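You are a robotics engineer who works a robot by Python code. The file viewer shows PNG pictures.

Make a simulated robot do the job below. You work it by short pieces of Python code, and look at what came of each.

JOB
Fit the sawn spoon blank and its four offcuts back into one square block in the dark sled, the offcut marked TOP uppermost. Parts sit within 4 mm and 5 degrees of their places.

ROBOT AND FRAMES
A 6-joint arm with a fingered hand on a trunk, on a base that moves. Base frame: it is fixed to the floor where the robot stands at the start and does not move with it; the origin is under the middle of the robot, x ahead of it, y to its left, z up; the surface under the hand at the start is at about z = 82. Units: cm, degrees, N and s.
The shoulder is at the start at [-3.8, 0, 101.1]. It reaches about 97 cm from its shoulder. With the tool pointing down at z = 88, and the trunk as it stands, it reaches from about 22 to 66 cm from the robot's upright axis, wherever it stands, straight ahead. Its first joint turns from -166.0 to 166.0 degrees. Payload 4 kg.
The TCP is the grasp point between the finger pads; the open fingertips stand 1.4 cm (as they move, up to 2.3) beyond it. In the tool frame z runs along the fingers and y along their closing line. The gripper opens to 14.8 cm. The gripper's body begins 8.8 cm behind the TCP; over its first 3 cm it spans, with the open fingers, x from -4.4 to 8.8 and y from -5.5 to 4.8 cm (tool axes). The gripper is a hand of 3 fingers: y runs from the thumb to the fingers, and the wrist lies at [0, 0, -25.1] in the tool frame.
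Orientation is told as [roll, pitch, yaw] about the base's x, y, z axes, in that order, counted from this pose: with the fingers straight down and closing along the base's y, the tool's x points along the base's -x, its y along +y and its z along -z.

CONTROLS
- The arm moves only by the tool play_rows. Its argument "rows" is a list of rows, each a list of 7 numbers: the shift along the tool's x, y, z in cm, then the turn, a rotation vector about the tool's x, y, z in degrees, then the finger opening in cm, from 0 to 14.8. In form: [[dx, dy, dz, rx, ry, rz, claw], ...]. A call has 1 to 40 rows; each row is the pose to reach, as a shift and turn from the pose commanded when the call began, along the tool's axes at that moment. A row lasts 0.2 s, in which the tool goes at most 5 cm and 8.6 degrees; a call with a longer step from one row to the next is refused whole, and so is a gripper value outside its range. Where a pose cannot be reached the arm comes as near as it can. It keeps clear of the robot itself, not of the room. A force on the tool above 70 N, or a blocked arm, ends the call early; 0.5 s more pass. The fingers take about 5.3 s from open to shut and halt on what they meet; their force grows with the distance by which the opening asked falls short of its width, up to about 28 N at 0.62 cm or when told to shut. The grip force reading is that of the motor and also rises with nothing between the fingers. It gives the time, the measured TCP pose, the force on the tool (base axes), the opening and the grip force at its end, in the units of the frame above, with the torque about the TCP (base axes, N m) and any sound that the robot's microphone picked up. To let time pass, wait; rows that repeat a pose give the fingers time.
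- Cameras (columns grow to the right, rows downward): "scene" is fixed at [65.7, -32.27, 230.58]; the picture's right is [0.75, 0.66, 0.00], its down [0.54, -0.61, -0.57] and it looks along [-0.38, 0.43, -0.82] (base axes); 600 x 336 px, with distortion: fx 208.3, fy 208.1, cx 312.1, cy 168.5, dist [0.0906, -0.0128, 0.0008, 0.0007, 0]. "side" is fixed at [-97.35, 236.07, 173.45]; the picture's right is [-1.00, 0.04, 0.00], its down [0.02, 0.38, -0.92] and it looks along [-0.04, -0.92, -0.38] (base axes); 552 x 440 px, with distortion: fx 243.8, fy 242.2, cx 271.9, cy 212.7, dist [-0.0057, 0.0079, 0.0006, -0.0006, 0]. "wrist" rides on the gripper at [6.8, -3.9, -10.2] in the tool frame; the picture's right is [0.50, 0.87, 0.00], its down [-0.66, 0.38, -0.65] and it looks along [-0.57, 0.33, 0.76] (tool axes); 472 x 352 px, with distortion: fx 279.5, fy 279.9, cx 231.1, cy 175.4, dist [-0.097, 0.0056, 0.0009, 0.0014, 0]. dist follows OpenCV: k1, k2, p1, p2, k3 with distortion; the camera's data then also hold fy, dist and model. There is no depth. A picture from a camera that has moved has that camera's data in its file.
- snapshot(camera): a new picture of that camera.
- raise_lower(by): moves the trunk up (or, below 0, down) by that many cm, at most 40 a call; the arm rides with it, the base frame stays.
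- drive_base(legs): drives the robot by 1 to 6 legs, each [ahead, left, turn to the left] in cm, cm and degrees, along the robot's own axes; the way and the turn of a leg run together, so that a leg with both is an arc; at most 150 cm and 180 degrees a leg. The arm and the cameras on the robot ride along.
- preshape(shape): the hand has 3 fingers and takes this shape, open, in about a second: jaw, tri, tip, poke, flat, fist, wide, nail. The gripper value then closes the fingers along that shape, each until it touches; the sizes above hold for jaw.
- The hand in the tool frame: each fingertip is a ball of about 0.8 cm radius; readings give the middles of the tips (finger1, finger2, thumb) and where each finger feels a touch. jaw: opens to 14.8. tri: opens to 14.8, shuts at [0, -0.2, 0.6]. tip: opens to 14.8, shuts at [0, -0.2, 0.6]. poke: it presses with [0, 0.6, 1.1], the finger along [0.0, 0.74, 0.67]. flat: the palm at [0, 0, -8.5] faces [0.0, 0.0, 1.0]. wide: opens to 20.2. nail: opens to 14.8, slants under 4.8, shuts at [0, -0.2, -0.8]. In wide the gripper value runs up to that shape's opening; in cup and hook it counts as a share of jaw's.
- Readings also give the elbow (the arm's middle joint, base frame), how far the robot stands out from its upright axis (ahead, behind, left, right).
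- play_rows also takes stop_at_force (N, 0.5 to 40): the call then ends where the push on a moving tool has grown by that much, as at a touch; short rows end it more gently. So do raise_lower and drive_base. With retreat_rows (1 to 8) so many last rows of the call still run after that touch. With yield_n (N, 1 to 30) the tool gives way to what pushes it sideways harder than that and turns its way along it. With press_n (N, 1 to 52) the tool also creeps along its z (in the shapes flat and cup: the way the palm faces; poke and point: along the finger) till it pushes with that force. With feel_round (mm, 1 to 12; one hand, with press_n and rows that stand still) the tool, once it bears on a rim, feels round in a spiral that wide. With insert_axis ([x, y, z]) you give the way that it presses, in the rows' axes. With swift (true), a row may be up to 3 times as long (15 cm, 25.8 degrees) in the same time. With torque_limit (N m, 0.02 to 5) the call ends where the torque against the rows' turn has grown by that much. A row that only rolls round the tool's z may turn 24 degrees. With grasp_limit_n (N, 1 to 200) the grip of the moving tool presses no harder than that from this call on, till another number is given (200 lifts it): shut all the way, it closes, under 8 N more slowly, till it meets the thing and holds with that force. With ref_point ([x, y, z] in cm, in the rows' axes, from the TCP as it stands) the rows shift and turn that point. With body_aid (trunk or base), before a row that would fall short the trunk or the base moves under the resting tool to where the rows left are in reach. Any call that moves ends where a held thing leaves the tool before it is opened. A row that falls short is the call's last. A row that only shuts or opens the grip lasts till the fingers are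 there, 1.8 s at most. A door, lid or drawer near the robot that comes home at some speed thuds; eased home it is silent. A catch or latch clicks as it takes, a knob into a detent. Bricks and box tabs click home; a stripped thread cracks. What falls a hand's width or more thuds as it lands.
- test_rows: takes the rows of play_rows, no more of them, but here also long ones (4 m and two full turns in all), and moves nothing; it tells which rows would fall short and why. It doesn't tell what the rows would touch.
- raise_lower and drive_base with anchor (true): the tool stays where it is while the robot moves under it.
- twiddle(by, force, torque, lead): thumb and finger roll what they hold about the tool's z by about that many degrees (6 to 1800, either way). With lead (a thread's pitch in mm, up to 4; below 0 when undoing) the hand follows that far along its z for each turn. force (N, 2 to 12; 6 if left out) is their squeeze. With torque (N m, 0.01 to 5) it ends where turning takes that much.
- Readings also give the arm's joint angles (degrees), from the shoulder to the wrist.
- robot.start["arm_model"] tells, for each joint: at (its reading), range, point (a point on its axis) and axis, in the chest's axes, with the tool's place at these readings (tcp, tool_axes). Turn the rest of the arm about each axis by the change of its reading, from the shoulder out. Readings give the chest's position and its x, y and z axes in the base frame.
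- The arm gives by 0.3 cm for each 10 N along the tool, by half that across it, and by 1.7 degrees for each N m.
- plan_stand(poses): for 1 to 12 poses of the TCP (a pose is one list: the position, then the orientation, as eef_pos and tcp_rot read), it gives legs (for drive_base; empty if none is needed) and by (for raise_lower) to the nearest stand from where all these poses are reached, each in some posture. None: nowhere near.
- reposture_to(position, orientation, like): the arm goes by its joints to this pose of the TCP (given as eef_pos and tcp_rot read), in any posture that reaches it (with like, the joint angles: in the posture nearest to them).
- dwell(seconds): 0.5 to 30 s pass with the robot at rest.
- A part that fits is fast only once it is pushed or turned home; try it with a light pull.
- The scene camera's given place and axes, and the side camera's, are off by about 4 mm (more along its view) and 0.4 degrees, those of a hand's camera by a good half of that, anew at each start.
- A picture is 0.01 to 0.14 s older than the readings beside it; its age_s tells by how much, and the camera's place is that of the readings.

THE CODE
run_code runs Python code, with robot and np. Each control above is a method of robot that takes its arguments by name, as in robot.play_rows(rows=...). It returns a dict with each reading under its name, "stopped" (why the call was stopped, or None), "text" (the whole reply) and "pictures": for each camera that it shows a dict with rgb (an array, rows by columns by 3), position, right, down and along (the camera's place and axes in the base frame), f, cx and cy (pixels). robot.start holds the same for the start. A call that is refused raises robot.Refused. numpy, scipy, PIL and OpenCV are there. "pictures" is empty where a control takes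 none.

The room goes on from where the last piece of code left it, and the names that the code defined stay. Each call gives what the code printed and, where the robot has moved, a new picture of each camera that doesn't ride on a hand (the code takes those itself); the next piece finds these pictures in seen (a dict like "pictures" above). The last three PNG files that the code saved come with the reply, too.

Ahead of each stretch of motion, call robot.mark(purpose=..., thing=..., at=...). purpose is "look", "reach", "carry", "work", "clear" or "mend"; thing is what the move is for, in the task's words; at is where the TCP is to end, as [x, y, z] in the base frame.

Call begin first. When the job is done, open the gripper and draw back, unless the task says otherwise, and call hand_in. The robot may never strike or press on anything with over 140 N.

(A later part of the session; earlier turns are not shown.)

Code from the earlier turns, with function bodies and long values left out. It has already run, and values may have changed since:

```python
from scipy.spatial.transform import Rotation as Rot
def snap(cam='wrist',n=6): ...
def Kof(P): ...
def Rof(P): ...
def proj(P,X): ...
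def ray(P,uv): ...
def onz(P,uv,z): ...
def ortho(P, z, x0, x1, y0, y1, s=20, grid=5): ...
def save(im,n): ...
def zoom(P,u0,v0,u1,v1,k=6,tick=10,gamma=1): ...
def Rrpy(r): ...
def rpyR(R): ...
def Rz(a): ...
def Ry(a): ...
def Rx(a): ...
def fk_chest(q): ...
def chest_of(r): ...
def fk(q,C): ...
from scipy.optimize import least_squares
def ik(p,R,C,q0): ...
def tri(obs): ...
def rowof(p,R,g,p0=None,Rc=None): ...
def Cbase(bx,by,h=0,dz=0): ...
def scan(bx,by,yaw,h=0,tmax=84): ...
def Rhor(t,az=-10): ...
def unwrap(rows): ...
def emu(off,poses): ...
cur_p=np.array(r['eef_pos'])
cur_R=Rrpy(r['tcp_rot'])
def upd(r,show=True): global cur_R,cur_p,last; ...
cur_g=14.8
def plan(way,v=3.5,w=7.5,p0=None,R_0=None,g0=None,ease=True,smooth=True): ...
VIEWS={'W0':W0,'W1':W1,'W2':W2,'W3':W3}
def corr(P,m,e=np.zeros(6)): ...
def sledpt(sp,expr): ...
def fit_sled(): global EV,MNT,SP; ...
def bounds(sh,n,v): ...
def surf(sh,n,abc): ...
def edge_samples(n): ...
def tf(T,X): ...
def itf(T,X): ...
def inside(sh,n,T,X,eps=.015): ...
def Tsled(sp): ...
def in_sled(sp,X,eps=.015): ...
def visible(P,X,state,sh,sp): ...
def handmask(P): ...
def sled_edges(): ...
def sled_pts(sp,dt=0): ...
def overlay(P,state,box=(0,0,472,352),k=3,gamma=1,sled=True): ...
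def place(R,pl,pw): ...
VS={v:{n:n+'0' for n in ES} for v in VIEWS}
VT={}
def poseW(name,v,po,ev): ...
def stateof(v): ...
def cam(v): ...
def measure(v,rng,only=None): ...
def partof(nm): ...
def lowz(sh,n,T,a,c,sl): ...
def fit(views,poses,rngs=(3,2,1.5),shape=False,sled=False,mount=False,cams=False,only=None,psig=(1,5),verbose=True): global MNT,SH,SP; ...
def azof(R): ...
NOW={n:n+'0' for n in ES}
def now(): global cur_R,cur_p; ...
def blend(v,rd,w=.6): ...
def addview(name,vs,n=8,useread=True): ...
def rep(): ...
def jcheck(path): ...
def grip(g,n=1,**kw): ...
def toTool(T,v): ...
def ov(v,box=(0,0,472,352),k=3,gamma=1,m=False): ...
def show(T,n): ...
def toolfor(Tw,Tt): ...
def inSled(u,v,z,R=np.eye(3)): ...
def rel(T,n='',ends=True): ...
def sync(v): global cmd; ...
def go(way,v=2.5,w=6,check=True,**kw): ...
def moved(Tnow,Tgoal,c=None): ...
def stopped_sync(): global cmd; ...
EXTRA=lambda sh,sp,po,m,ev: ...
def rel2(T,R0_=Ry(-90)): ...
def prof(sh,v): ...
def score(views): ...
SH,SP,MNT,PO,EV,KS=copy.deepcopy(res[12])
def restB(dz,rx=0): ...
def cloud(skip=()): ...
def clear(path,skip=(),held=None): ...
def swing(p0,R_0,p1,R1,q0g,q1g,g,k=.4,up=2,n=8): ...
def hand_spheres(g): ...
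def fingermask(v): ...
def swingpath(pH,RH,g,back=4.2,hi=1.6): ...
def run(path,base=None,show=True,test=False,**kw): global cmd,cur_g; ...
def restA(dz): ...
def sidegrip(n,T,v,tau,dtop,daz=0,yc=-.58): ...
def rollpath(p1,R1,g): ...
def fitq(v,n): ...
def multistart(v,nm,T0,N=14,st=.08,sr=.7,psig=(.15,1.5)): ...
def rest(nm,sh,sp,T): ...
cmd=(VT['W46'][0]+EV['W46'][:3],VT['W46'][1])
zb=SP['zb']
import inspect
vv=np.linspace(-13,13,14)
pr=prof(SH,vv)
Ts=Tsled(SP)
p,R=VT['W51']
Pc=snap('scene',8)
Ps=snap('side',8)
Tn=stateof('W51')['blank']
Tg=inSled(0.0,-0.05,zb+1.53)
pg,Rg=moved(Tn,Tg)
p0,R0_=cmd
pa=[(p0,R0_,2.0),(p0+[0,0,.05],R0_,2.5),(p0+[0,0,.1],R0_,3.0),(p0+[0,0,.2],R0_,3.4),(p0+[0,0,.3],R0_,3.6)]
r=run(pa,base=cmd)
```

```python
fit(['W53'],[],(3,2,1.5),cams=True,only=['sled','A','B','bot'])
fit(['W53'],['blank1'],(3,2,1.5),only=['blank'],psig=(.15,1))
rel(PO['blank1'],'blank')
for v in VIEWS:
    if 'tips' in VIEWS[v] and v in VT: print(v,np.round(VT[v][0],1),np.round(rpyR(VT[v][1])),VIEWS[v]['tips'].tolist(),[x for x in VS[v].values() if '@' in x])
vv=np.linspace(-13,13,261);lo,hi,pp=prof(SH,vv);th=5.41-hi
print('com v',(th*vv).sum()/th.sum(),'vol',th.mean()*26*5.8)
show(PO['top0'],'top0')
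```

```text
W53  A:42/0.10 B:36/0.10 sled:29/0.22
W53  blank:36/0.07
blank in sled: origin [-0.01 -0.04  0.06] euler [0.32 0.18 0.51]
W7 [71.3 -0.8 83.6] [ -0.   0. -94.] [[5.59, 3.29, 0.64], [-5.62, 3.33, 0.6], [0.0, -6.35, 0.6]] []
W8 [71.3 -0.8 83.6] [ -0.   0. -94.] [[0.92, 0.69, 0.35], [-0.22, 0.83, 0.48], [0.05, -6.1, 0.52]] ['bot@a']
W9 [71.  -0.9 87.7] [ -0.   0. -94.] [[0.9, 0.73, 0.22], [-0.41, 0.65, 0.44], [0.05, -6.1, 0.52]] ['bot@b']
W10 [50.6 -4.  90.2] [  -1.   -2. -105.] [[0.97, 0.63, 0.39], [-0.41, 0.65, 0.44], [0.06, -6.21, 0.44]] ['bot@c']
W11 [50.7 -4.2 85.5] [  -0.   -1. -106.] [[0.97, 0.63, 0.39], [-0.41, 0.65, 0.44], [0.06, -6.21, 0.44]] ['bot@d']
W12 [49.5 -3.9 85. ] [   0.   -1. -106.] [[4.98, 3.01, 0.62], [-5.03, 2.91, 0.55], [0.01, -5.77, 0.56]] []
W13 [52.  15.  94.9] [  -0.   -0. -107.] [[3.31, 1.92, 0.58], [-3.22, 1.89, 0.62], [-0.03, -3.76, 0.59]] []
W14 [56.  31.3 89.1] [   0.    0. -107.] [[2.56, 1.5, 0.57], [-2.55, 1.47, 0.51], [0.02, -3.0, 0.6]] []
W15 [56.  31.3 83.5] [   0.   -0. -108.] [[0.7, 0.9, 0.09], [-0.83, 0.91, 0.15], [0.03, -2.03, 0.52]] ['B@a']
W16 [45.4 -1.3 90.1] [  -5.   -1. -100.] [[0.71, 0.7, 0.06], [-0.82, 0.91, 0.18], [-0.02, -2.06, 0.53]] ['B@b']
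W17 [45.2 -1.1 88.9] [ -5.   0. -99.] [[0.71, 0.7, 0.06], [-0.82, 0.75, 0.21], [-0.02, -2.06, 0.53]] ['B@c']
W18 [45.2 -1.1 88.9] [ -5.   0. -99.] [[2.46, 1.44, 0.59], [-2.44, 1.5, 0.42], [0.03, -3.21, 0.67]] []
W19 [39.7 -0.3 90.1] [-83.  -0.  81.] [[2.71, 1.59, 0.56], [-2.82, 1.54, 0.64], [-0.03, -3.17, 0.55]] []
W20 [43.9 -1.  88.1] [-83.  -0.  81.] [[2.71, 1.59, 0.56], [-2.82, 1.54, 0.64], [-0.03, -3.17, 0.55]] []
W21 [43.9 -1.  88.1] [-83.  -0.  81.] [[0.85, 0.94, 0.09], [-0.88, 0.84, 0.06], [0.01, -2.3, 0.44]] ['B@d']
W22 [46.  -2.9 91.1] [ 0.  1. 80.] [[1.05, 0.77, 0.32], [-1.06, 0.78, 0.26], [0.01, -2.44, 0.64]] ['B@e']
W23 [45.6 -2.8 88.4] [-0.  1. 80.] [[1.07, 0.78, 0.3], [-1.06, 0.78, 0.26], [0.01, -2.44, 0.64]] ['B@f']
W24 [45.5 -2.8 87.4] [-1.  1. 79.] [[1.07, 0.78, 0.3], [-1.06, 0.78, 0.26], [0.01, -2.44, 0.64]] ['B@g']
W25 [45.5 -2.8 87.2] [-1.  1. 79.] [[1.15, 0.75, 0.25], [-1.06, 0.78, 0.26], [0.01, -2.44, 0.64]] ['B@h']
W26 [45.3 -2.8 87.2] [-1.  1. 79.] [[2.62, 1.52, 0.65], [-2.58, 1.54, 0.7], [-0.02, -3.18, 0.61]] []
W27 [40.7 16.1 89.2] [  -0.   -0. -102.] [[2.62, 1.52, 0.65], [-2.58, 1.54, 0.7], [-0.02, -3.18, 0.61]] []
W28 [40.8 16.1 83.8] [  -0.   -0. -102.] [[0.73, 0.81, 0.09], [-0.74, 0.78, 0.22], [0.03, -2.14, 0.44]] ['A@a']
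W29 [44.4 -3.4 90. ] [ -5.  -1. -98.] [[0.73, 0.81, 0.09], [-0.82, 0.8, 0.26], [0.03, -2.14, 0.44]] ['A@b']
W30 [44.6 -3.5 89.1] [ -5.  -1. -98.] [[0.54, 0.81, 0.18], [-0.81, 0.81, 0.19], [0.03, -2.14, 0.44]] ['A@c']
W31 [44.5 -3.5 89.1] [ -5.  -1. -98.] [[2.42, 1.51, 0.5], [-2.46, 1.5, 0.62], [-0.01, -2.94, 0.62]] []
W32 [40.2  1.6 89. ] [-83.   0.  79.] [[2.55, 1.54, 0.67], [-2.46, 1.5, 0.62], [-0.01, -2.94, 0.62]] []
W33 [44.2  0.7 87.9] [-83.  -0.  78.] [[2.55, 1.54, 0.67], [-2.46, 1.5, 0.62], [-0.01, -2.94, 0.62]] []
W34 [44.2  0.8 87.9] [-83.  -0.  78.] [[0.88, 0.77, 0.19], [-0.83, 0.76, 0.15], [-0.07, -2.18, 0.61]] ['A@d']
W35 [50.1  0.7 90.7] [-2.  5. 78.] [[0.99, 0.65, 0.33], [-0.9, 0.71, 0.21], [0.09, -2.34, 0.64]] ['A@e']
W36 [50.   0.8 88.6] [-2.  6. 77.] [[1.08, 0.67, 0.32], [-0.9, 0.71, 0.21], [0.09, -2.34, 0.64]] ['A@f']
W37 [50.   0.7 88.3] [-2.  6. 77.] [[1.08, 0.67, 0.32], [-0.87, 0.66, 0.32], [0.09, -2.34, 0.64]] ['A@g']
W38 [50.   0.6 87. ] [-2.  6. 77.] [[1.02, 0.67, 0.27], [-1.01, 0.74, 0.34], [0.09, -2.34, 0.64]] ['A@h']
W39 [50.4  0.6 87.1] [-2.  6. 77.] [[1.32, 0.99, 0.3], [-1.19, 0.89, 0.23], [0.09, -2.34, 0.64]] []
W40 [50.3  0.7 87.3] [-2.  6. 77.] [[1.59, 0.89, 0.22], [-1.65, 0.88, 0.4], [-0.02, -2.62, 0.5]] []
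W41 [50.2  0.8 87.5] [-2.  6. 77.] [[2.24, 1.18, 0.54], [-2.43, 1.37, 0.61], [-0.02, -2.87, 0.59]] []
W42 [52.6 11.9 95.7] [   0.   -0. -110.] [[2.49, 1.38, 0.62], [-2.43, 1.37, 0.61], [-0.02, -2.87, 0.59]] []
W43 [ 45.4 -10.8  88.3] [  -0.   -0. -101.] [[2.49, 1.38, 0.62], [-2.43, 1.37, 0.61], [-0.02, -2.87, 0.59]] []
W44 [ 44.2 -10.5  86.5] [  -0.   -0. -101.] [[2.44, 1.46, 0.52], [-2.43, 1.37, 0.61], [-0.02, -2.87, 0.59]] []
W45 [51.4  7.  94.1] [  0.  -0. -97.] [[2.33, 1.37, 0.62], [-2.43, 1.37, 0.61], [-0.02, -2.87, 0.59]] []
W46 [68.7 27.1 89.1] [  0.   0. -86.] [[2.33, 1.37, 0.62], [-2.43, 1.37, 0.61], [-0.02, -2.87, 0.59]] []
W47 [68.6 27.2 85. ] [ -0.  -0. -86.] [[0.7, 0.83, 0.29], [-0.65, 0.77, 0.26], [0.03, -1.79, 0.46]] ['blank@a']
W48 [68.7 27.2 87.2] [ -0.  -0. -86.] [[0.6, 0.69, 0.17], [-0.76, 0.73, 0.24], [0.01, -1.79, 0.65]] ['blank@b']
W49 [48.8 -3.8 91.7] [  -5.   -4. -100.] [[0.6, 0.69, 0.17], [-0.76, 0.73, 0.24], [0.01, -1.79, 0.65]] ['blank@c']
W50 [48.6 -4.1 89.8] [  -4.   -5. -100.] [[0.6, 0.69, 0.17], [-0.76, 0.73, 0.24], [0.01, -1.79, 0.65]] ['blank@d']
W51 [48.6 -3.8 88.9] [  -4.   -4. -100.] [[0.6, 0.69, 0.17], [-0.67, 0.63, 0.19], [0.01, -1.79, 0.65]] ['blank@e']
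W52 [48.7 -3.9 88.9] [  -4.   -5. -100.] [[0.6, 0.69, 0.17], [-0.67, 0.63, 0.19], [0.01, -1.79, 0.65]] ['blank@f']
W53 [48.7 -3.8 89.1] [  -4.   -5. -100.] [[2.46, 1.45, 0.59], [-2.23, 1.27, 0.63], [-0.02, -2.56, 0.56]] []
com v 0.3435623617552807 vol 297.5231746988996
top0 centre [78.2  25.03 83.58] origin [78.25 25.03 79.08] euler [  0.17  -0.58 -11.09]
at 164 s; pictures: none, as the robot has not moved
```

```python
T=PO['top0'];Ut=Rz(-11.09)[:,0];Vt=Rz(-11.09)[:,1]
c=tf(T,np.array([0,0.35,4.75]));print(c)
Rg=Rrpy([0,0,-101.1]) if len(inspect.signature(Rrpy).parameters)==1 else Rrpy(0,0,-101.1)
pgr=c+1.2*Ut;pgr[2]=84.4;print(pgr)
for d in (0,3,4,5,6):
    pa=plan([(cmd[0]+[0,0,5],Rg,5),(pgr+[-d,0,6],Rg,11),(pgr+[-d,0,0],Rg,11)],p0=cmd[0],R_0=cmd[1]);print(d,end=' ');Q=jcheck(pa);print(Q[-1].round())
Pc=snap('scene',10)
save(ortho(Pc,82,-20,110,-40,70,8),'a.png')
save(ov('W46',k=3),'b.png')
save(zoom(snap('side',10),10,100,200,340,5),'c.png')
print([ (v,np.round(VT[v][0])) for v in VT][:8])
```

```text
[78.27 25.37 83.83]
[79.45 25.14 84.4 ]
0 joints min [  2.  28.   0.  29.  -3.  40. -31.] max [ 38.  70.   0. 101.   7.  78.  10.] step [4.  4.9 0.  9.2 4.5 4.3 4.6] rows 20
[ 2. 70.  0. 29.  0. 73. 10.]
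3 joints min [  2.  28.   0.  49.  -3.  40. -32.] max [ 38.  61.   0. 101.   7.  67.   9.] step [4.  3.6 0.  6.6 4.4 3.  4.6] rows 20
[ 2. 61.  0. 49.  0. 62.  9.]
4 joints min [  2.  28.   0.  54.  -3.  40. -31.] max [ 38.  58.   0. 101.   7.  65.   9.] step [4.2 3.6 0.  6.5 4.5 2.9 4.8] rows 19
[ 2. 58.  0. 54.  0. 60.  9.]
5 joints min [  2.  28.   0.  58.  -3.  40. -31.] max [ 38.  56.   0. 101.   7.  63.   9.] step [4.2 3.3 0.  6.  4.5 2.6 4.8] rows 19
[ 2. 56.  0. 58.  0. 57.  9.]
6 joints min [  2.  28.   0.  62.  -3.  40. -32.] max [ 38.  55.   0. 101.   7.  61.   9.] step [4.2 3.1 0.  5.5 4.4 2.6 4.8] rows 19
[ 2. 55.  0. 62.  0. 55.  9.]
[('W5', array([72., -5., 84.])), ('W0', array([ 34.,   7., 109.])), ('W1', array([ 34.,   7., 120.])), ('W2', array([ 44.,  34., 120.])), ('W3', array([ 55.,  17., 104.])), ('W4', array([68.,  3., 95.])), ('W6', array([68., -1., 89.])), ('W7', array([71., -1., 84.]))]
at 164 s; pictures: a.png, b.png, c.png
```

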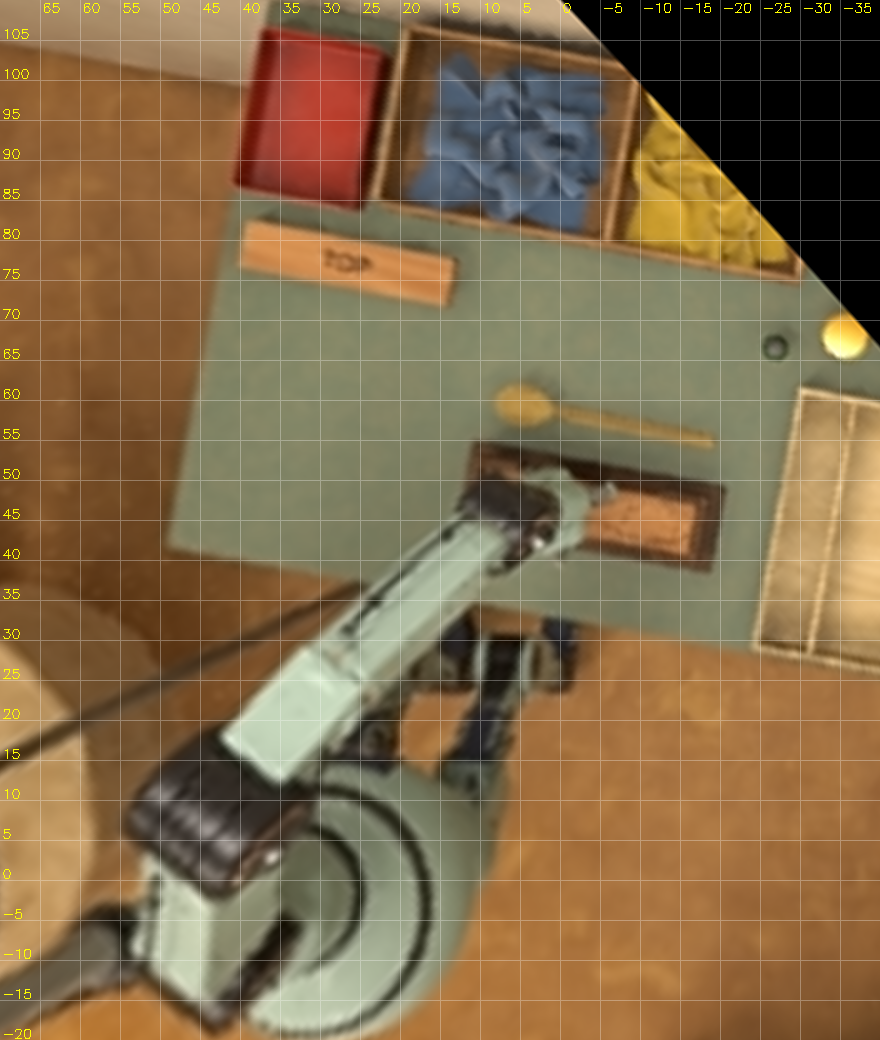

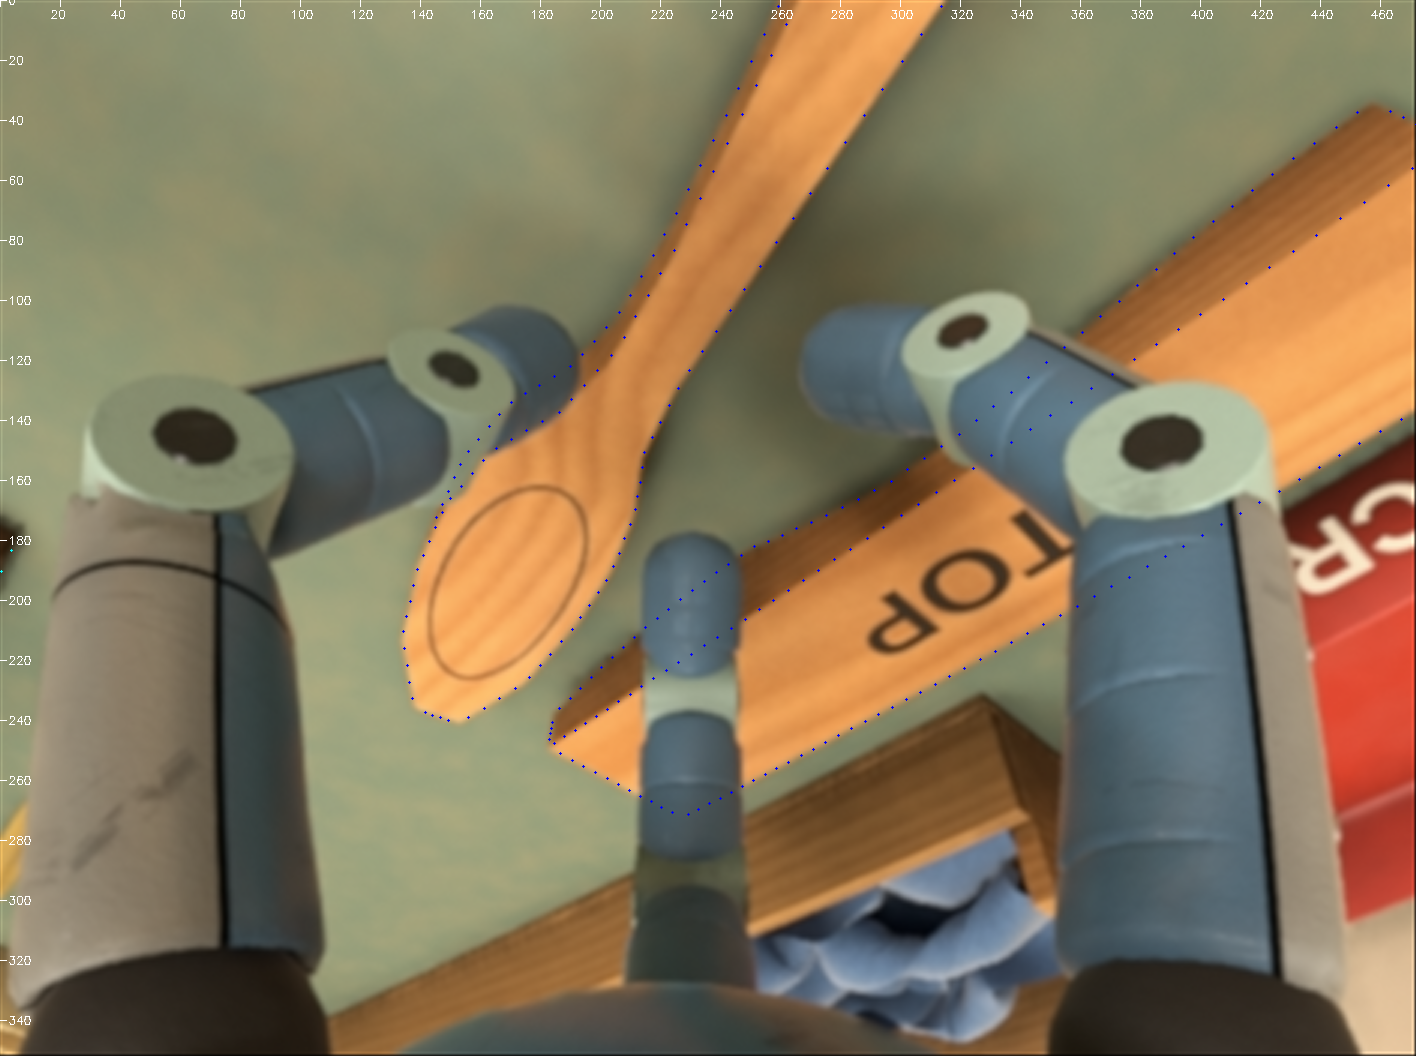

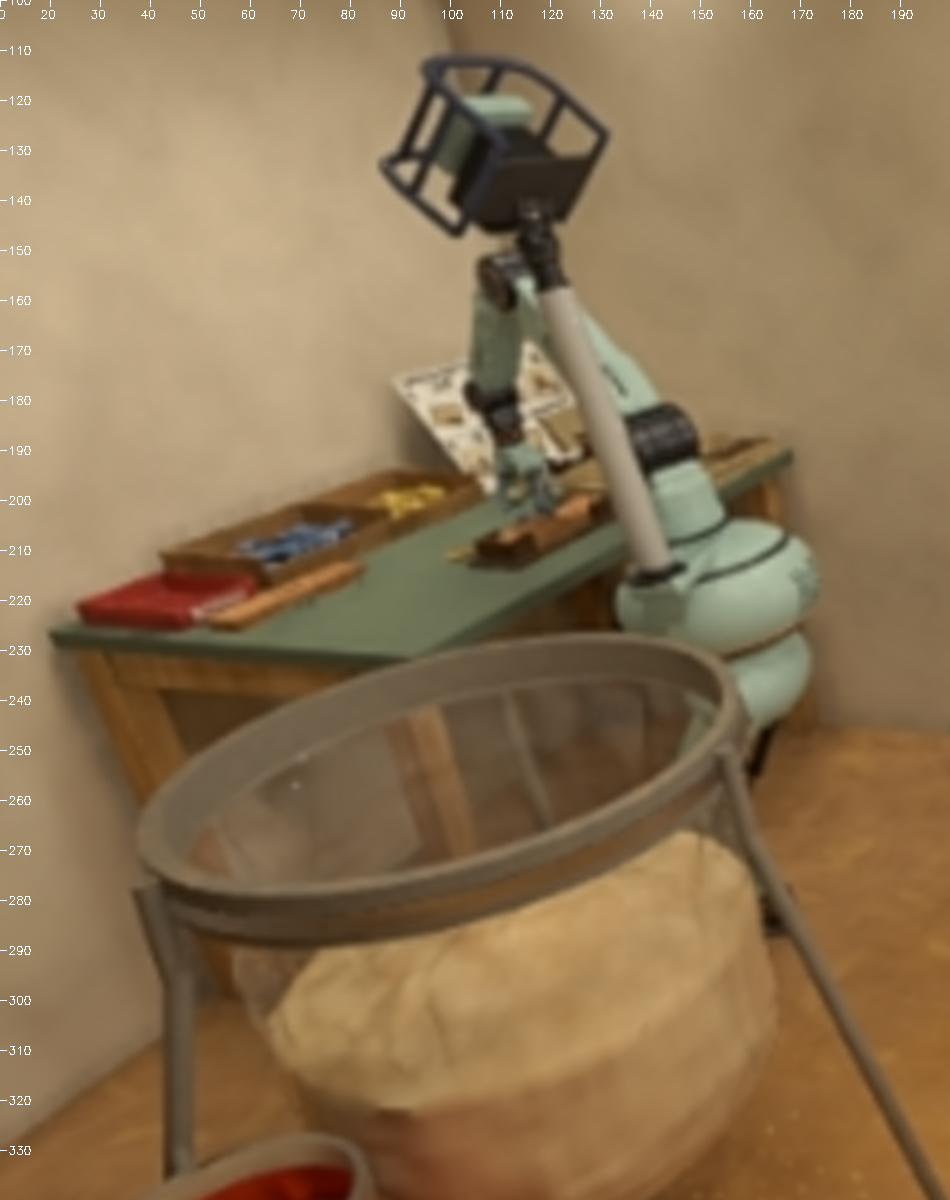

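```python
P=cam('W46')
def hit(P,uv,z=None,x0=None):
    s=least_squares(lambda x:proj(P,np.array([[x[0],x[1],z]]))[0]-uv,[84,25]);return np.r_[s.x,z]
Tt=(np.array([78.27,25.37,82]),Rz(-11.09))
def hitu(P,uv,u):
    s=least_squares(lambda x:proj(P,tf(Tt,np.array([[u,x[0],x[1]]])))[0]-uv,[0,4]);return np.r_[u,s.x]
b0=itf(Tt,hit(P,[328,231],82));b1=itf(Tt,hit(P,[110,339],82));print('box foot',b0,b1)
print('box top',hitu(P,[340,270],b0[0]),hitu(P,[250,307],b0[0]))
r0=itf(Tt,hit(P,[472,146],82));r1=itf(Tt,hit(P,[432,168],82));print('tray foot',r0,r1)
print('tray top',hitu(P,[472,196],r0[0]),hitu(P,[436,211],r0[0]))
for g in (10.2,10.6,11.25):
    S=hand_spheres(g);X=itf(Tt,S[:,:3]@Rg.T+pgr)
    print(g);print(np.c_[X,S[:,3]][(X[:,0]>2)&(X[:,2]<12)].round(1))
```

```text
box foot [ 7.62 -3.63  0.  ] [  7.92 -50.16   0.  ]
box top [ 7.62 -3.64  4.4 ] [  7.62 -14.64   4.26]
tray foot [ 7.05 10.78  0.  ] [6.88 7.32 0.  ]
tray top [7.05 8.31 3.95] [7.05 5.63 3.66]
10.2
[[ 4.3  5.3  1.9  0.8]
 [ 4.3  5.4  2.4  0.9]
 [ 4.3  5.4  2.9  0.9]
 [ 4.4  5.5  3.4  0.9]
 [ 4.4  5.5  3.9  1. ]
 [ 4.4  5.5  3.9  1. ]
 [ 4.5  5.7  4.6  1. ]
 [ 4.5  5.8  5.3  1.1]
 [ 4.6  5.9  6.   1.1]
 [ 4.7  6.1  6.7  1.2]
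 [ 4.7  6.1  6.7  1.2]
 [ 4.2  5.2  7.9  1.2]
 [ 3.7  4.4  9.1  1.2]
 [ 3.3  3.6 10.2  1.3]
 [ 2.8  2.8 11.4  1.3]
 [ 4.3 -5.3  1.9  0.8]
 [ 4.3 -5.4  2.4  0.9]
 [ 4.3 -5.4  2.9  0.9]
 [ 4.4 -5.5  3.4  0.9]
 [ 4.4 -5.5  3.9  1. ]
 [ 4.4 -5.5  3.9  1. ]
 [ 4.5 -5.7  4.6  1. ]
 [ 4.5 -5.8  5.3  1.1]
 [ 4.6 -5.9  6.   1.1]
 [ 4.7 -6.1  6.7  1.2]
 [ 4.7 -6.1  6.7  1.2]
 [ 4.2 -5.2  7.9  1.2]
 [ 3.7 -4.4  9.1  1.2]
 [ 3.3 -3.6 10.2  1.3]
 [ 2.8 -2.8 11.4  1.3]]
10.6
[[ 4.4  5.5  1.9  0.8]
 [ 4.4  5.5  2.4  0.9]
 [ 4.4  5.6  2.9  0.9]
 [ 4.4  5.6  3.4  0.9]
 [ 4.5  5.7  3.9  1. ]
 [ 4.5  5.7  3.9  1. ]
 [ 4.5  5.8  4.6  1. ]
 [ 4.6  5.9  5.3  1.1]
 [ 4.7  6.   6.   1.1]
 [ 4.7  6.1  6.7  1.2]
 [ 4.7  6.1  6.7  1.2]
 [ 4.3  5.3  7.9  1.2]
 [ 3.8  4.5  9.1  1.2]
 [ 3.3  3.6 10.2  1.3]
 [ 2.8  2.8 11.4  1.3]
 [ 4.4 -5.5  1.9  0.8]
 [ 4.4 -5.5  2.4  0.9]
 [ 4.4 -5.6  2.9  0.9]
 [ 4.4 -5.6  3.4  0.9]
 [ 4.5 -5.7  3.9  1. ]
 [ 4.5 -5.7  3.9  1. ]
 [ 4.5 -5.8  4.6  1. ]
 [ 4.6 -5.9  5.3  1.1]
 [ 4.7 -6.   6.   1.1]
 [ 4.7 -6.1  6.7  1.2]
 [ 4.7 -6.1  6.7  1.2]
 [ 4.3 -5.3  7.9  1.2]
 [ 3.8 -4.5  9.1  1.2]
 [ 3.3 -3.6 10.2  1.3]
 [ 2.8 -2.8 11.4  1.3]]
11.25
[[ 4.5  5.8  1.9  0.8]
 [ 4.6  5.8  2.4  0.9]
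 [ 4.6  5.8  2.9  0.9]
 [ 4.6  5.9  3.4  0.9]
 [ 4.6  5.9  3.9  1. ]
 [ 4.6  5.9  3.9  1. ]
 [ 4.7  6.   4.6  1. ]
 [ 4.7  6.1  5.3  1.1]
 [ 4.8  6.2  6.   1.1]
 [ 4.8  6.3  6.7  1.2]
 [ 4.8  6.3  6.7  1.2]
 [ 4.3  5.4  7.9  1.2]
 [ 3.8  4.5  9.1  1.2]
 [ 3.3  3.6 10.2  1.3]
 [ 2.8  2.8 11.4  1.3]
 [ 4.5 -5.8  1.9  0.8]
 [ 4.6 -5.8  2.4  0.9]
 [ 4.6 -5.8  2.9  0.9]
 [ 4.6 -5.9  3.4  0.9]
 [ 4.6 -5.9  3.9  1. ]
 [ 4.6 -5.9  3.9  1. ]
 [ 4.7 -6.   4.6  1. ]
 [ 4.7 -6.1  5.3  1.1]
 [ 4.8 -6.2  6.   1.1]
 [ 4.8 -6.3  6.7  1.2]
 [ 4.8 -6.3  6.7  1.2]
 [ 4.3 -5.4  7.9  1.2]
 [ 3.8 -4.5  9.1  1.2]
 [ 3.3 -3.6 10.2  1.3]
 [ 2.8 -2.8 11.4  1.3]]
at 164 s; pictures: none, as the robot has not moved
```

```python
p1=np.array([57.5,9.0,95.0])
robot.mark(purpose='clear',thing='spoon blank',at=[float(a) for a in p1])
pa=plan([(cmd[0]+[0,0,1.2],cmd[1],3.6),(cmd[0]+[0.1,0.15,3.0],cmd[1],4.0),(p1,Rg,7.0)],v=2.8,w=5,p0=cmd[0],R_0=cmd[1])
jcheck(pa);print(np.array([a[0] for a in pa]).round(1))
r=run(pa,base=cmd);stopped_sync()
addview('W54',NOW);fingermask('W54')
fit(['W53','W54'],['blank1','A1','B3'],(3,2,1.5),cams=True,only=['sled','A','B','bot','blank'],psig=(.1,.6))
for n in('blank1','A1','B3'):rel(PO[n],n)
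save(ov('W54',k=3),'a.png');save(zoom(VIEWS['W54'],40,20,240,220,6),'b.png')
```

```text
joints min [ 21.  27.   0.  97.  -3.  40. -23.] max [ 35.  33.   0. 101.   4.  48. -12.] step [3.4 2.1 0.  1.2 1.5 2.4 2.9] rows 9
[[48.6 -3.9 90.2]
 [48.7 -3.7 92.2]
 [49.1 -3.1 93. ]
 [49.9 -1.9 93.7]
 [51.1 -0.2 94.3]
 [52.7  2.1 94.7]
 [54.7  4.9 94.9]
 [56.5  7.6 95. ]
 [57.5  9.  95. ]]
t: 166.4
eef_pos: [57.65, 9.19, 94.9]
tcp_rot: [-0.1, -0.5, -101.1]
contact_force: [-0.7, 0.6, 0.2]
ft_torque: [0.01, 0.03, 0.02]
grip_width: 7.01
gripper_force: 0.1
fingertips: [[3.7, 2.07, 0.62], [-3.69, 2.1, 0.63], [-0.05, -4.32, 0.59]]
joint angles: [20.6, 27.9, 0.0, 97.3, 3.0, 47.5, -10.8]
joints allow a turn about the tool's z of: [180.0, -160.0]
W54 cam [57.47  9.12 94.82] [  -0.11   -0.43 -101.2 ] read ([57.65, 9.19, 94.9], [-0.1, -0.5, -101.1])
W53  blank:27/0.06 A:48/0.07 B:29/0.10 sled:33/0.29
W54  blank:2/0.15 B:8/0.05 sled:91/0.14
blank1 in sled: origin [-0.02 -0.01  0.03] euler [0.35 0.26 0.57]
A1 in sled: origin [ 0.13 -0.02  0.01] euler [ 0.2  -0.31  0.11]
B3 in sled: origin [-0.1  -0.01  0.01] euler [0.15 0.14 0.09]
at 166 s; pictures: scene, side, a.png, b.png
```

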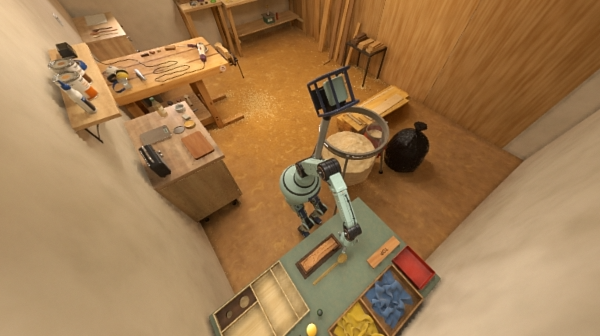

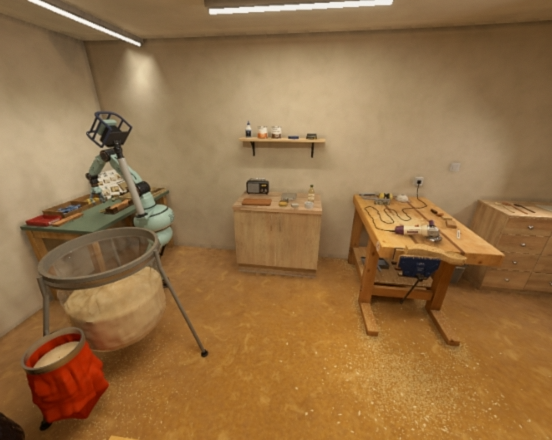

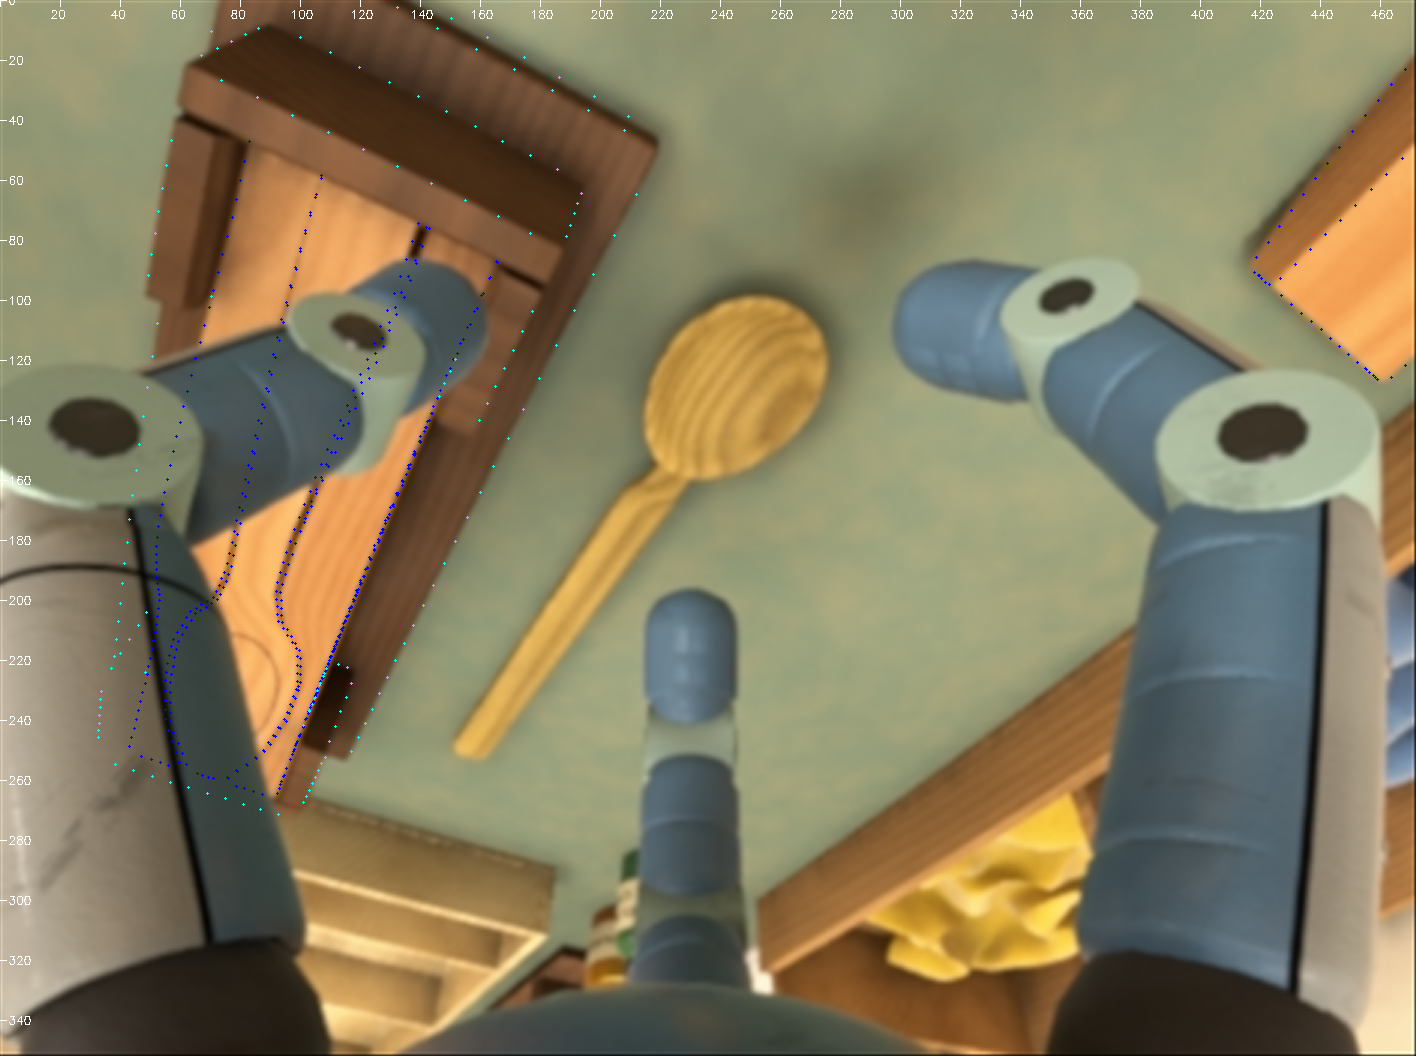

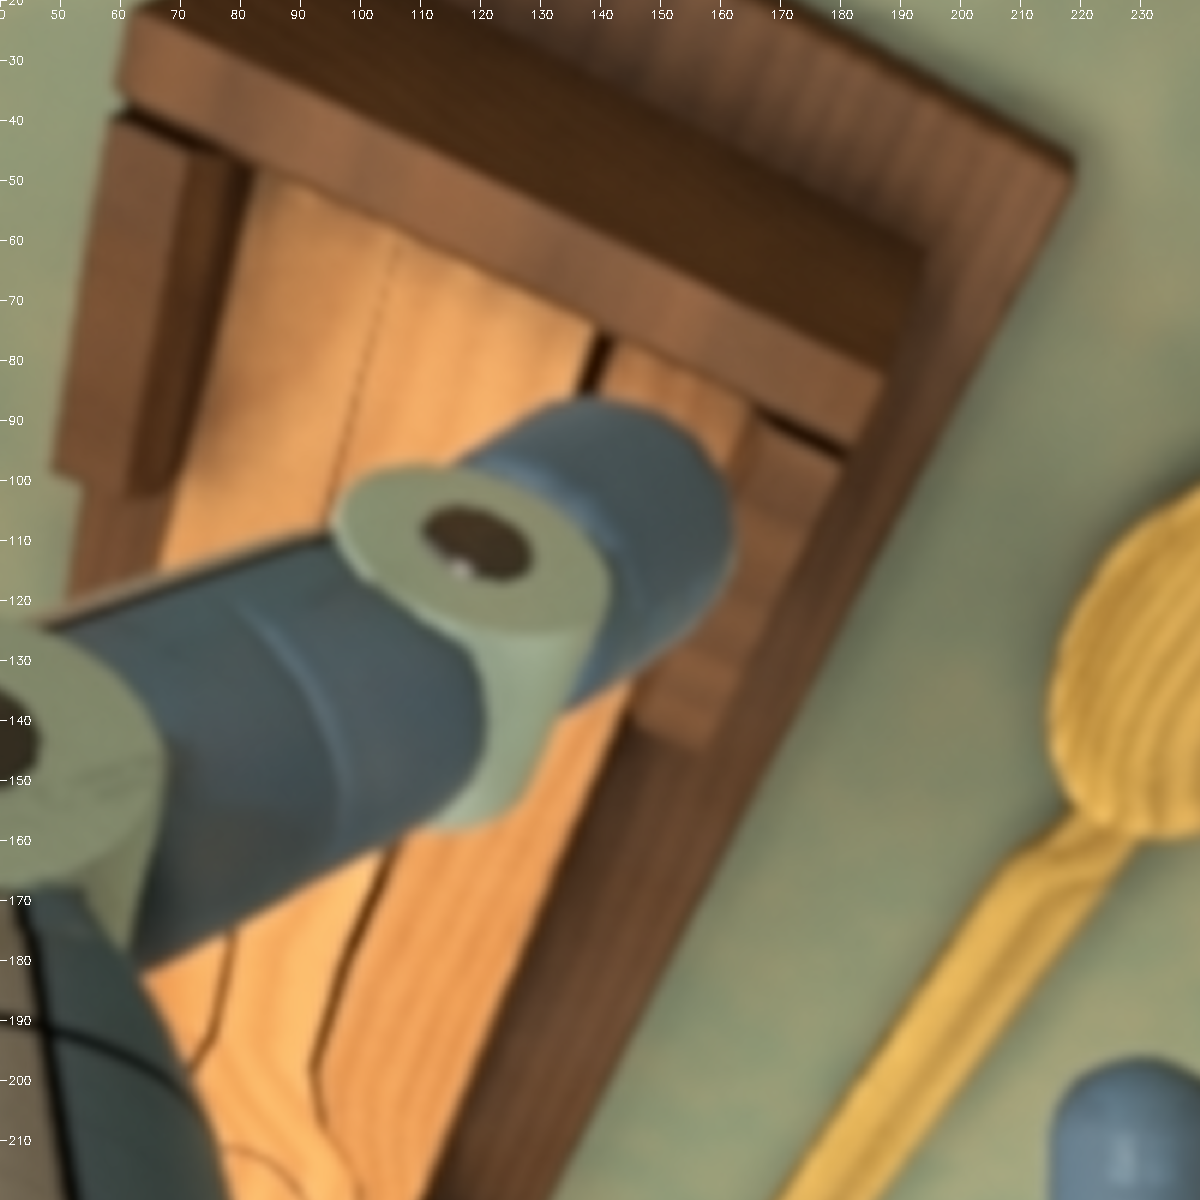

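```python
robot.mark(purpose='reach',thing='offcut marked TOP',at=[float(a) for a in pgr])
r=robot.drive_base(legs=[[4,0,0]]);upd(r,False);print(r['text'])
cmd=(cur_p.copy(),cur_R.copy())
ph=pgr+[0,0,4.3]
pa=plan([(ph+[-2.5,-2.3,2.0],Rg,10.6),(ph,Rg,10.9)],v=3.0,w=5,p0=cmd[0],R_0=cmd[1])
Q=jcheck(pa);print(np.array([np.r_[a[0],a[2]] for a in pa]).round(1));print(run(pa+[(pgr,Rg,10.9)],base=cmd,test=True))
```

```text
t: 168.0
eef_pos: [57.62, 9.15, 94.91]
tcp_rot: [-0.1, -0.4, -101.1]
contact_force: [0.5, 0.5, -0.3]
ft_torque: [-0.03, 0.01, -0.01]
grip_width: 7.01
gripper_force: 0.0
shape: jaw
fingertips: [[3.7, 2.07, 0.62], [-3.69, 2.1, 0.63], [-0.05, -4.32, 0.59]]
joint angles: [20.7, 27.9, 0.0, 97.3, 3.2, 47.4, -11.1]
elbow: [31.51, 19.54, 140.33]
trunk travel left (down, up): [-27.1, 4.6]
robot x, y, heading: [10.37, 26.84, 0.3]
stands out: [52.7, 28.1, 35.2, 26.0]
chest position: [4.99, 26.97, 112.49]
chest axes: [[0.9906, 0.0068, -0.1363], [-0.0069, 1.0, 0.0], [0.1363, 0.0009, 0.9907]]
stops so far: 1
stopped in leg 1: the robot was blocked (the scanner: something stands in the base's way); the commanded pose is now the measured one
joints min [  2.  28.   0.  30.   0.  47. -11.] max [21. 66.  0. 97.  3. 76. 10.] step [ 2.7  5.8  0.  10.   0.4  4.3  3. ] rows 10
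[[58.9  9.9 94.9  7.2]
 [61.3 11.4 94.8  7.6]
 [64.2 13.3 94.4  8.1]
 [67.  15.2 93.9  8.6]
 [69.6 17.1 93.3  9.1]
 [72.1 19.  92.5  9.6]
 [74.6 20.9 91.7 10.1]
 [76.9 22.8 90.7 10.6]
 [78.6 24.4 89.5 10.8]
 [79.4 25.1 88.7 10.9]]
every row is in reach
at 168 s; pictures: scene, side
```

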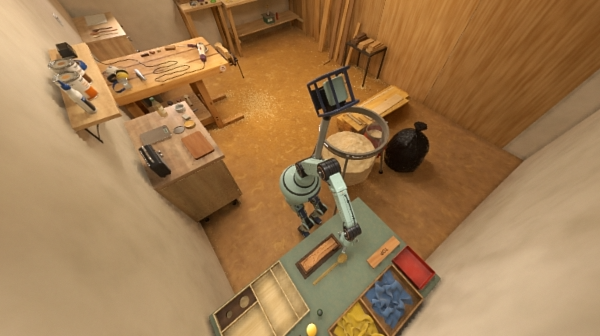

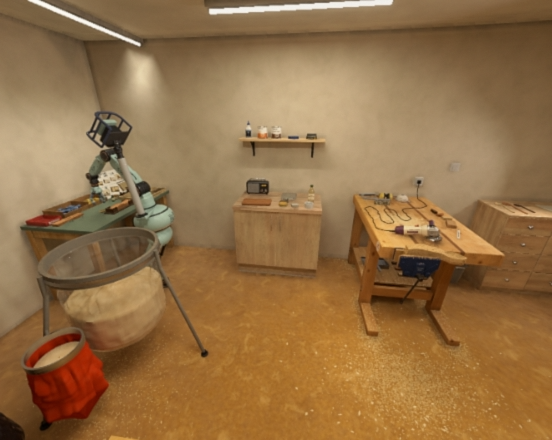

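```python
Rl=Rot.from_rotvec(-1.5*Vt,degrees=True).as_matrix()@Rg
print('tool z',Rl[:,2],rpyR(Rl))
pgr=c+0.55*Ut;pgr[2]=84.45;G=12.8
ph=pgr+[0,0,3.8]
robot.mark(purpose='reach',thing='offcut marked TOP',at=[float(a) for a in pgr])
pm=ph+[-3.2,-2.6,2.2]
pa=plan([(pm,Rl,12.0),(ph,Rl,G)],v=.3,w=5,p0=cmd[0],R_0=cmd[1],ease=False)
# resample with a long, soft finish
n=len(pa);wts=np.array([1,2,3,3.3,3.3,3.2,2.8,2.3,1.9,1.5,1.2,.9,.7,.5,.3]);idx=np.round(np.cumsum(wts)/wts.sum()*n).astype(int)-1
pa=[(pa[i][0],pa[i][1],min(G,7+.55*(k+1))) for k,i in enumerate(idx)]
Q=jcheck(pa);print(np.array([np.r_[a[0],a[2]] for a in pa]).round(1));print(Q[:,3].round())
assert Rl[0,2]>0 and Q[:,3].min()>36
r=run(pa,base=cmd);stopped_sync()
addview('W55',NOW);fingermask('W55')
PO['top0_old']=PO['top0']
fit(['W55'],['top0'],(5,3,2,1.5),only=['top'],psig=(.3,1));show(PO['top0'],'top0')
save(ov('W55',k=3),'a.png')
```

```text
tool z [ 0.03 -0.01 -1.  ] [   1.5    0.  -101.1]
joints min [  2.  28.   0.  40.  -0.  47. -11.] max [21. 62.  0. 97.  3. 69. 10.] step [2.6 3.7 0.  6.  0.4 2.  2.9] rows 15
[[58.4  9.7 94.9  7.6]
 [60.2 11.  94.8  8.1]
 [62.6 12.8 94.5  8.6]
 [65.3 14.7 94.   9.2]
 [67.8 16.6 93.3  9.8]
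 [70.3 18.5 92.5 10.3]
 [72.3 20.1 91.8 10.9]
 [74.  21.4 91.1 11.4]
 [75.3 22.5 90.6 12. ]
 [76.4 23.3 90.  12.5]
 [77.2 24.  89.5 12.8]
 [77.8 24.4 89.  12.8]
 [78.2 24.8 88.7 12.8]
 [78.6 25.1 88.4 12.8]
 [78.8 25.3 88.2 12.8]]
[97. 96. 93. 89. 84. 78. 72. 67. 61. 57. 52. 49. 46. 44. 41. 40.]
t: 171.3
eef_pos: [78.74, 25.13, 88.2]
tcp_rot: [1.5, -0.2, -101.3]
contact_force: [-0.2, -0.2, 1.4]
ft_torque: [0.0, 0.0, -0.03]
grip_width: 12.69
gripper_force: 0.1
fingertips: [[6.2, 3.62, 0.56], [-6.18, 3.62, 0.65], [-0.03, -7.17, 0.63]]
joint angles: [1.8, 62.0, 0.0, 40.0, -0.2, 68.7, 10.0]
joints allow a turn about the tool's z of: [160.0, -180.0]
stops so far: 1
W55 cam [78.68 25.04 88.37] [   1.44   -0.14 -101.41] read ([78.74, 25.13, 88.2], [1.5, -0.2, -101.3])
W55  top:54/0.03
top0 centre [78.15 24.96 83.57] origin [78.16 24.97 79.07] euler [  0.2   -0.06 -11.12]
at 171 s; pictures: scene, side, a.png
```

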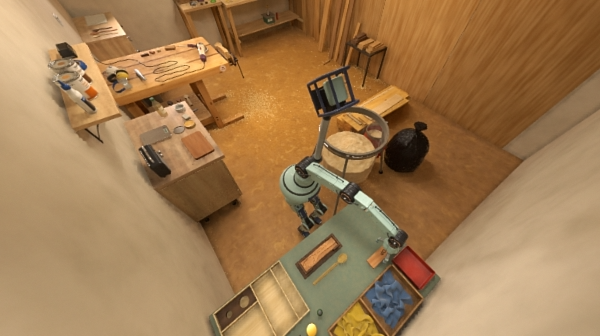

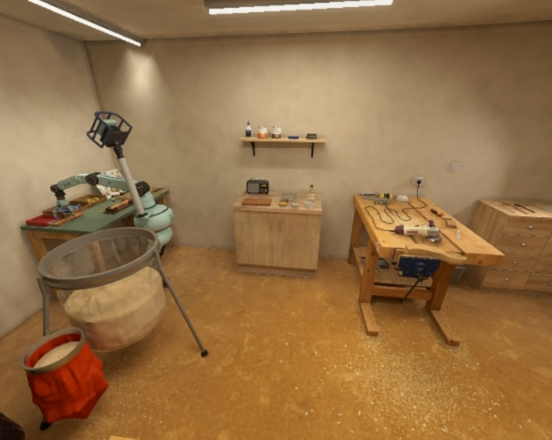

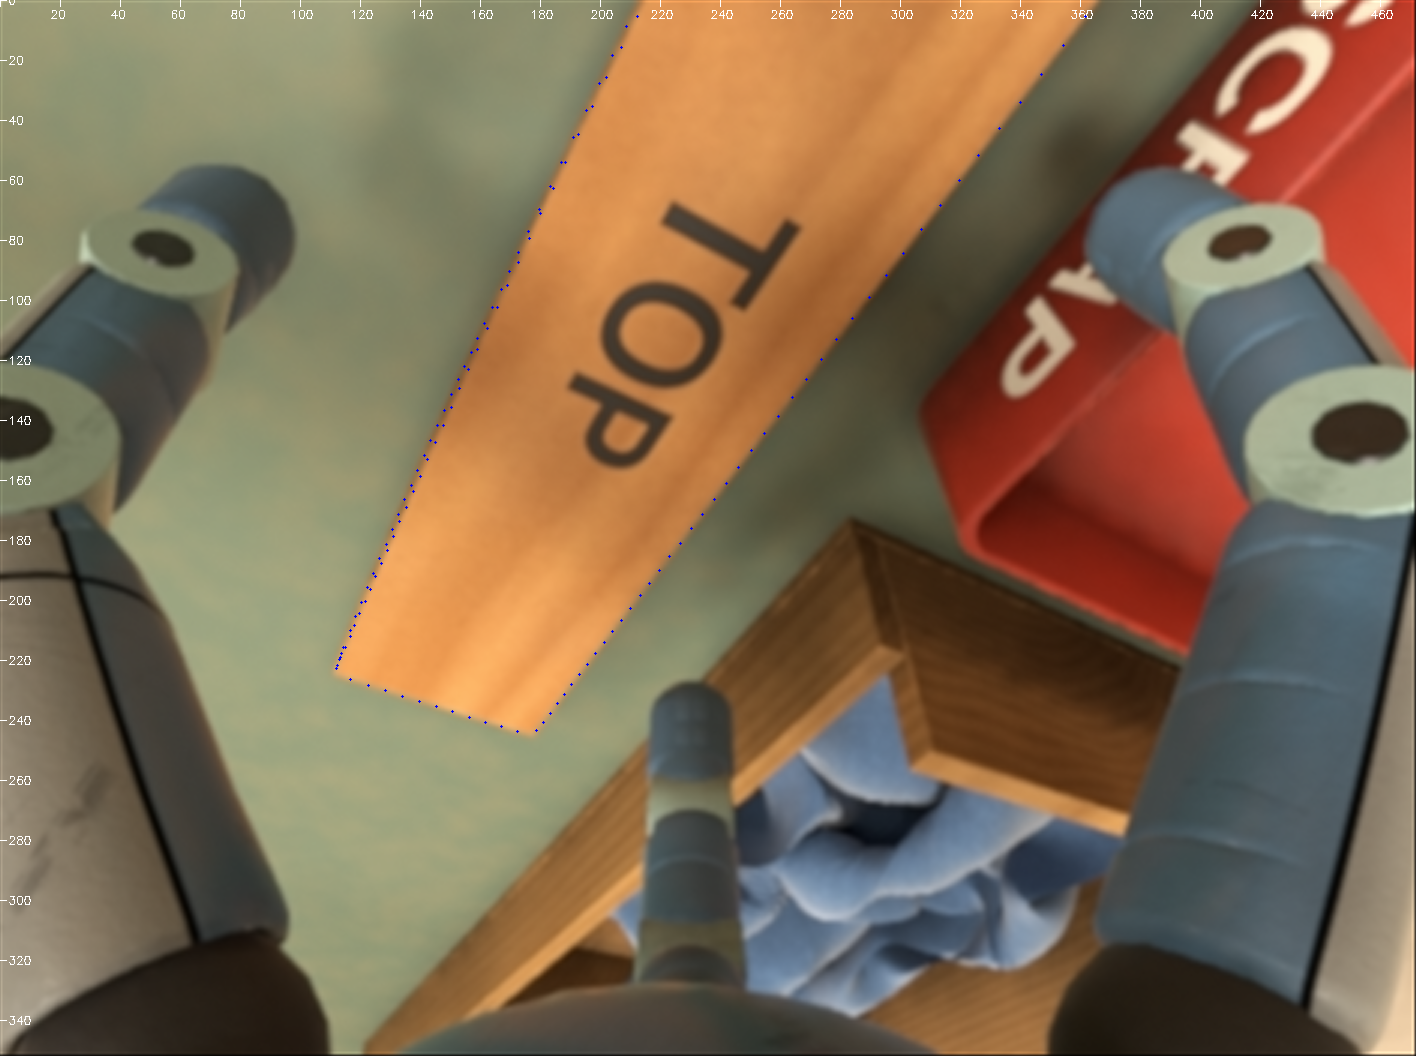

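```python
for u in (6.2,6.5,6.8,7.1): print(u,hitu(cam('W55'),[350,140],u),hitu(cam('W46'),[472,196],u))
T=PO['top0'];c=tf(T,np.array([0,0.35,4.75]))
pt=c+0.65*Ut;pt[2]=84.42
d=pt-VT['W55'][0];print(d,VT['W55'][0])
pgr=cmd[0]+d
pa=plan([(cmd[0]+[d[0],d[1],-1.4],cmd[1],G),(pgr,cmd[1],G)],v=.5,w=5,p0=cmd[0],R_0=cmd[1])
Q=jcheck(pa);assert Q[:,3].min()>35
r=run(pa,base=cmd,stop_at_force=6);stopped_sync()
addview('W56',NOW);fingermask('W56')
fit(['W56'],[],(5,3,2,1.5),only=['top'],cams=True)
fit(['W56'],['top0'],(3,2,1.5),only=['top'],psig=(.3,1));show(PO['top0'],'top0')
p,R=VT['W56'];print('tips in part',itf(PO['top0'],np.array(last['fingertips'])@R.T+p))
save(ov('W56',k=3),'a.png')
```

```text
6.2 [6.2  2.67 4.45] [6.2  8.2  4.46]
6.5 [6.5  2.55 4.09] [6.5  8.24 4.28]
6.8 [6.8  2.43 3.72] [6.8  8.28 4.1 ]
7.1 [7.1  2.31 3.36] [7.1  8.32 3.92]
[ 0.14  0.08 -3.85] [78.72 25.1  88.27]
joints min [ 2. 62.  0. 39. -0. 66. 10.] max [ 2. 66.  0. 40. -0. 69. 10.] step [0.1 0.6 0.  0.4 0.2 0.5 0.2] rows 8
t: 173.4
eef_pos: [78.99, 25.2, 84.43]
tcp_rot: [1.7, 0.0, -101.3]
contact_force: [-0.6, 0.3, -0.4]
ft_torque: [-0.02, -0.03, 0.02]
grip_width: 12.69
gripper_force: 0.1
fingertips: [[6.2, 3.62, 0.56], [-6.18, 3.62, 0.65], [-0.03, -7.17, 0.63]]
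joint angles: [1.7, 65.8, 0.0, 38.4, -0.2, 66.4, 10.1]
joints allow a turn about the tool's z of: [160.0, -180.0]
stops so far: 1
W56 cam [78.94 25.18 84.53] [   1.48   -0.1  -101.37] read ([78.99, 25.2, 84.43], [1.7, 0.0, -101.3])
W56  top:52/0.05
W56  top:52/0.05
top0 centre [78.15 24.96 83.57] origin [78.16 24.98 79.07] euler [  0.2   -0.03 -11.13]
tips in part [[ 4.41  6.57  4.91]
 [ 4.37 -5.81  4.87]
 [-6.39  0.38  4.57]]
at 173 s; pictures: scene, side, a.png
```

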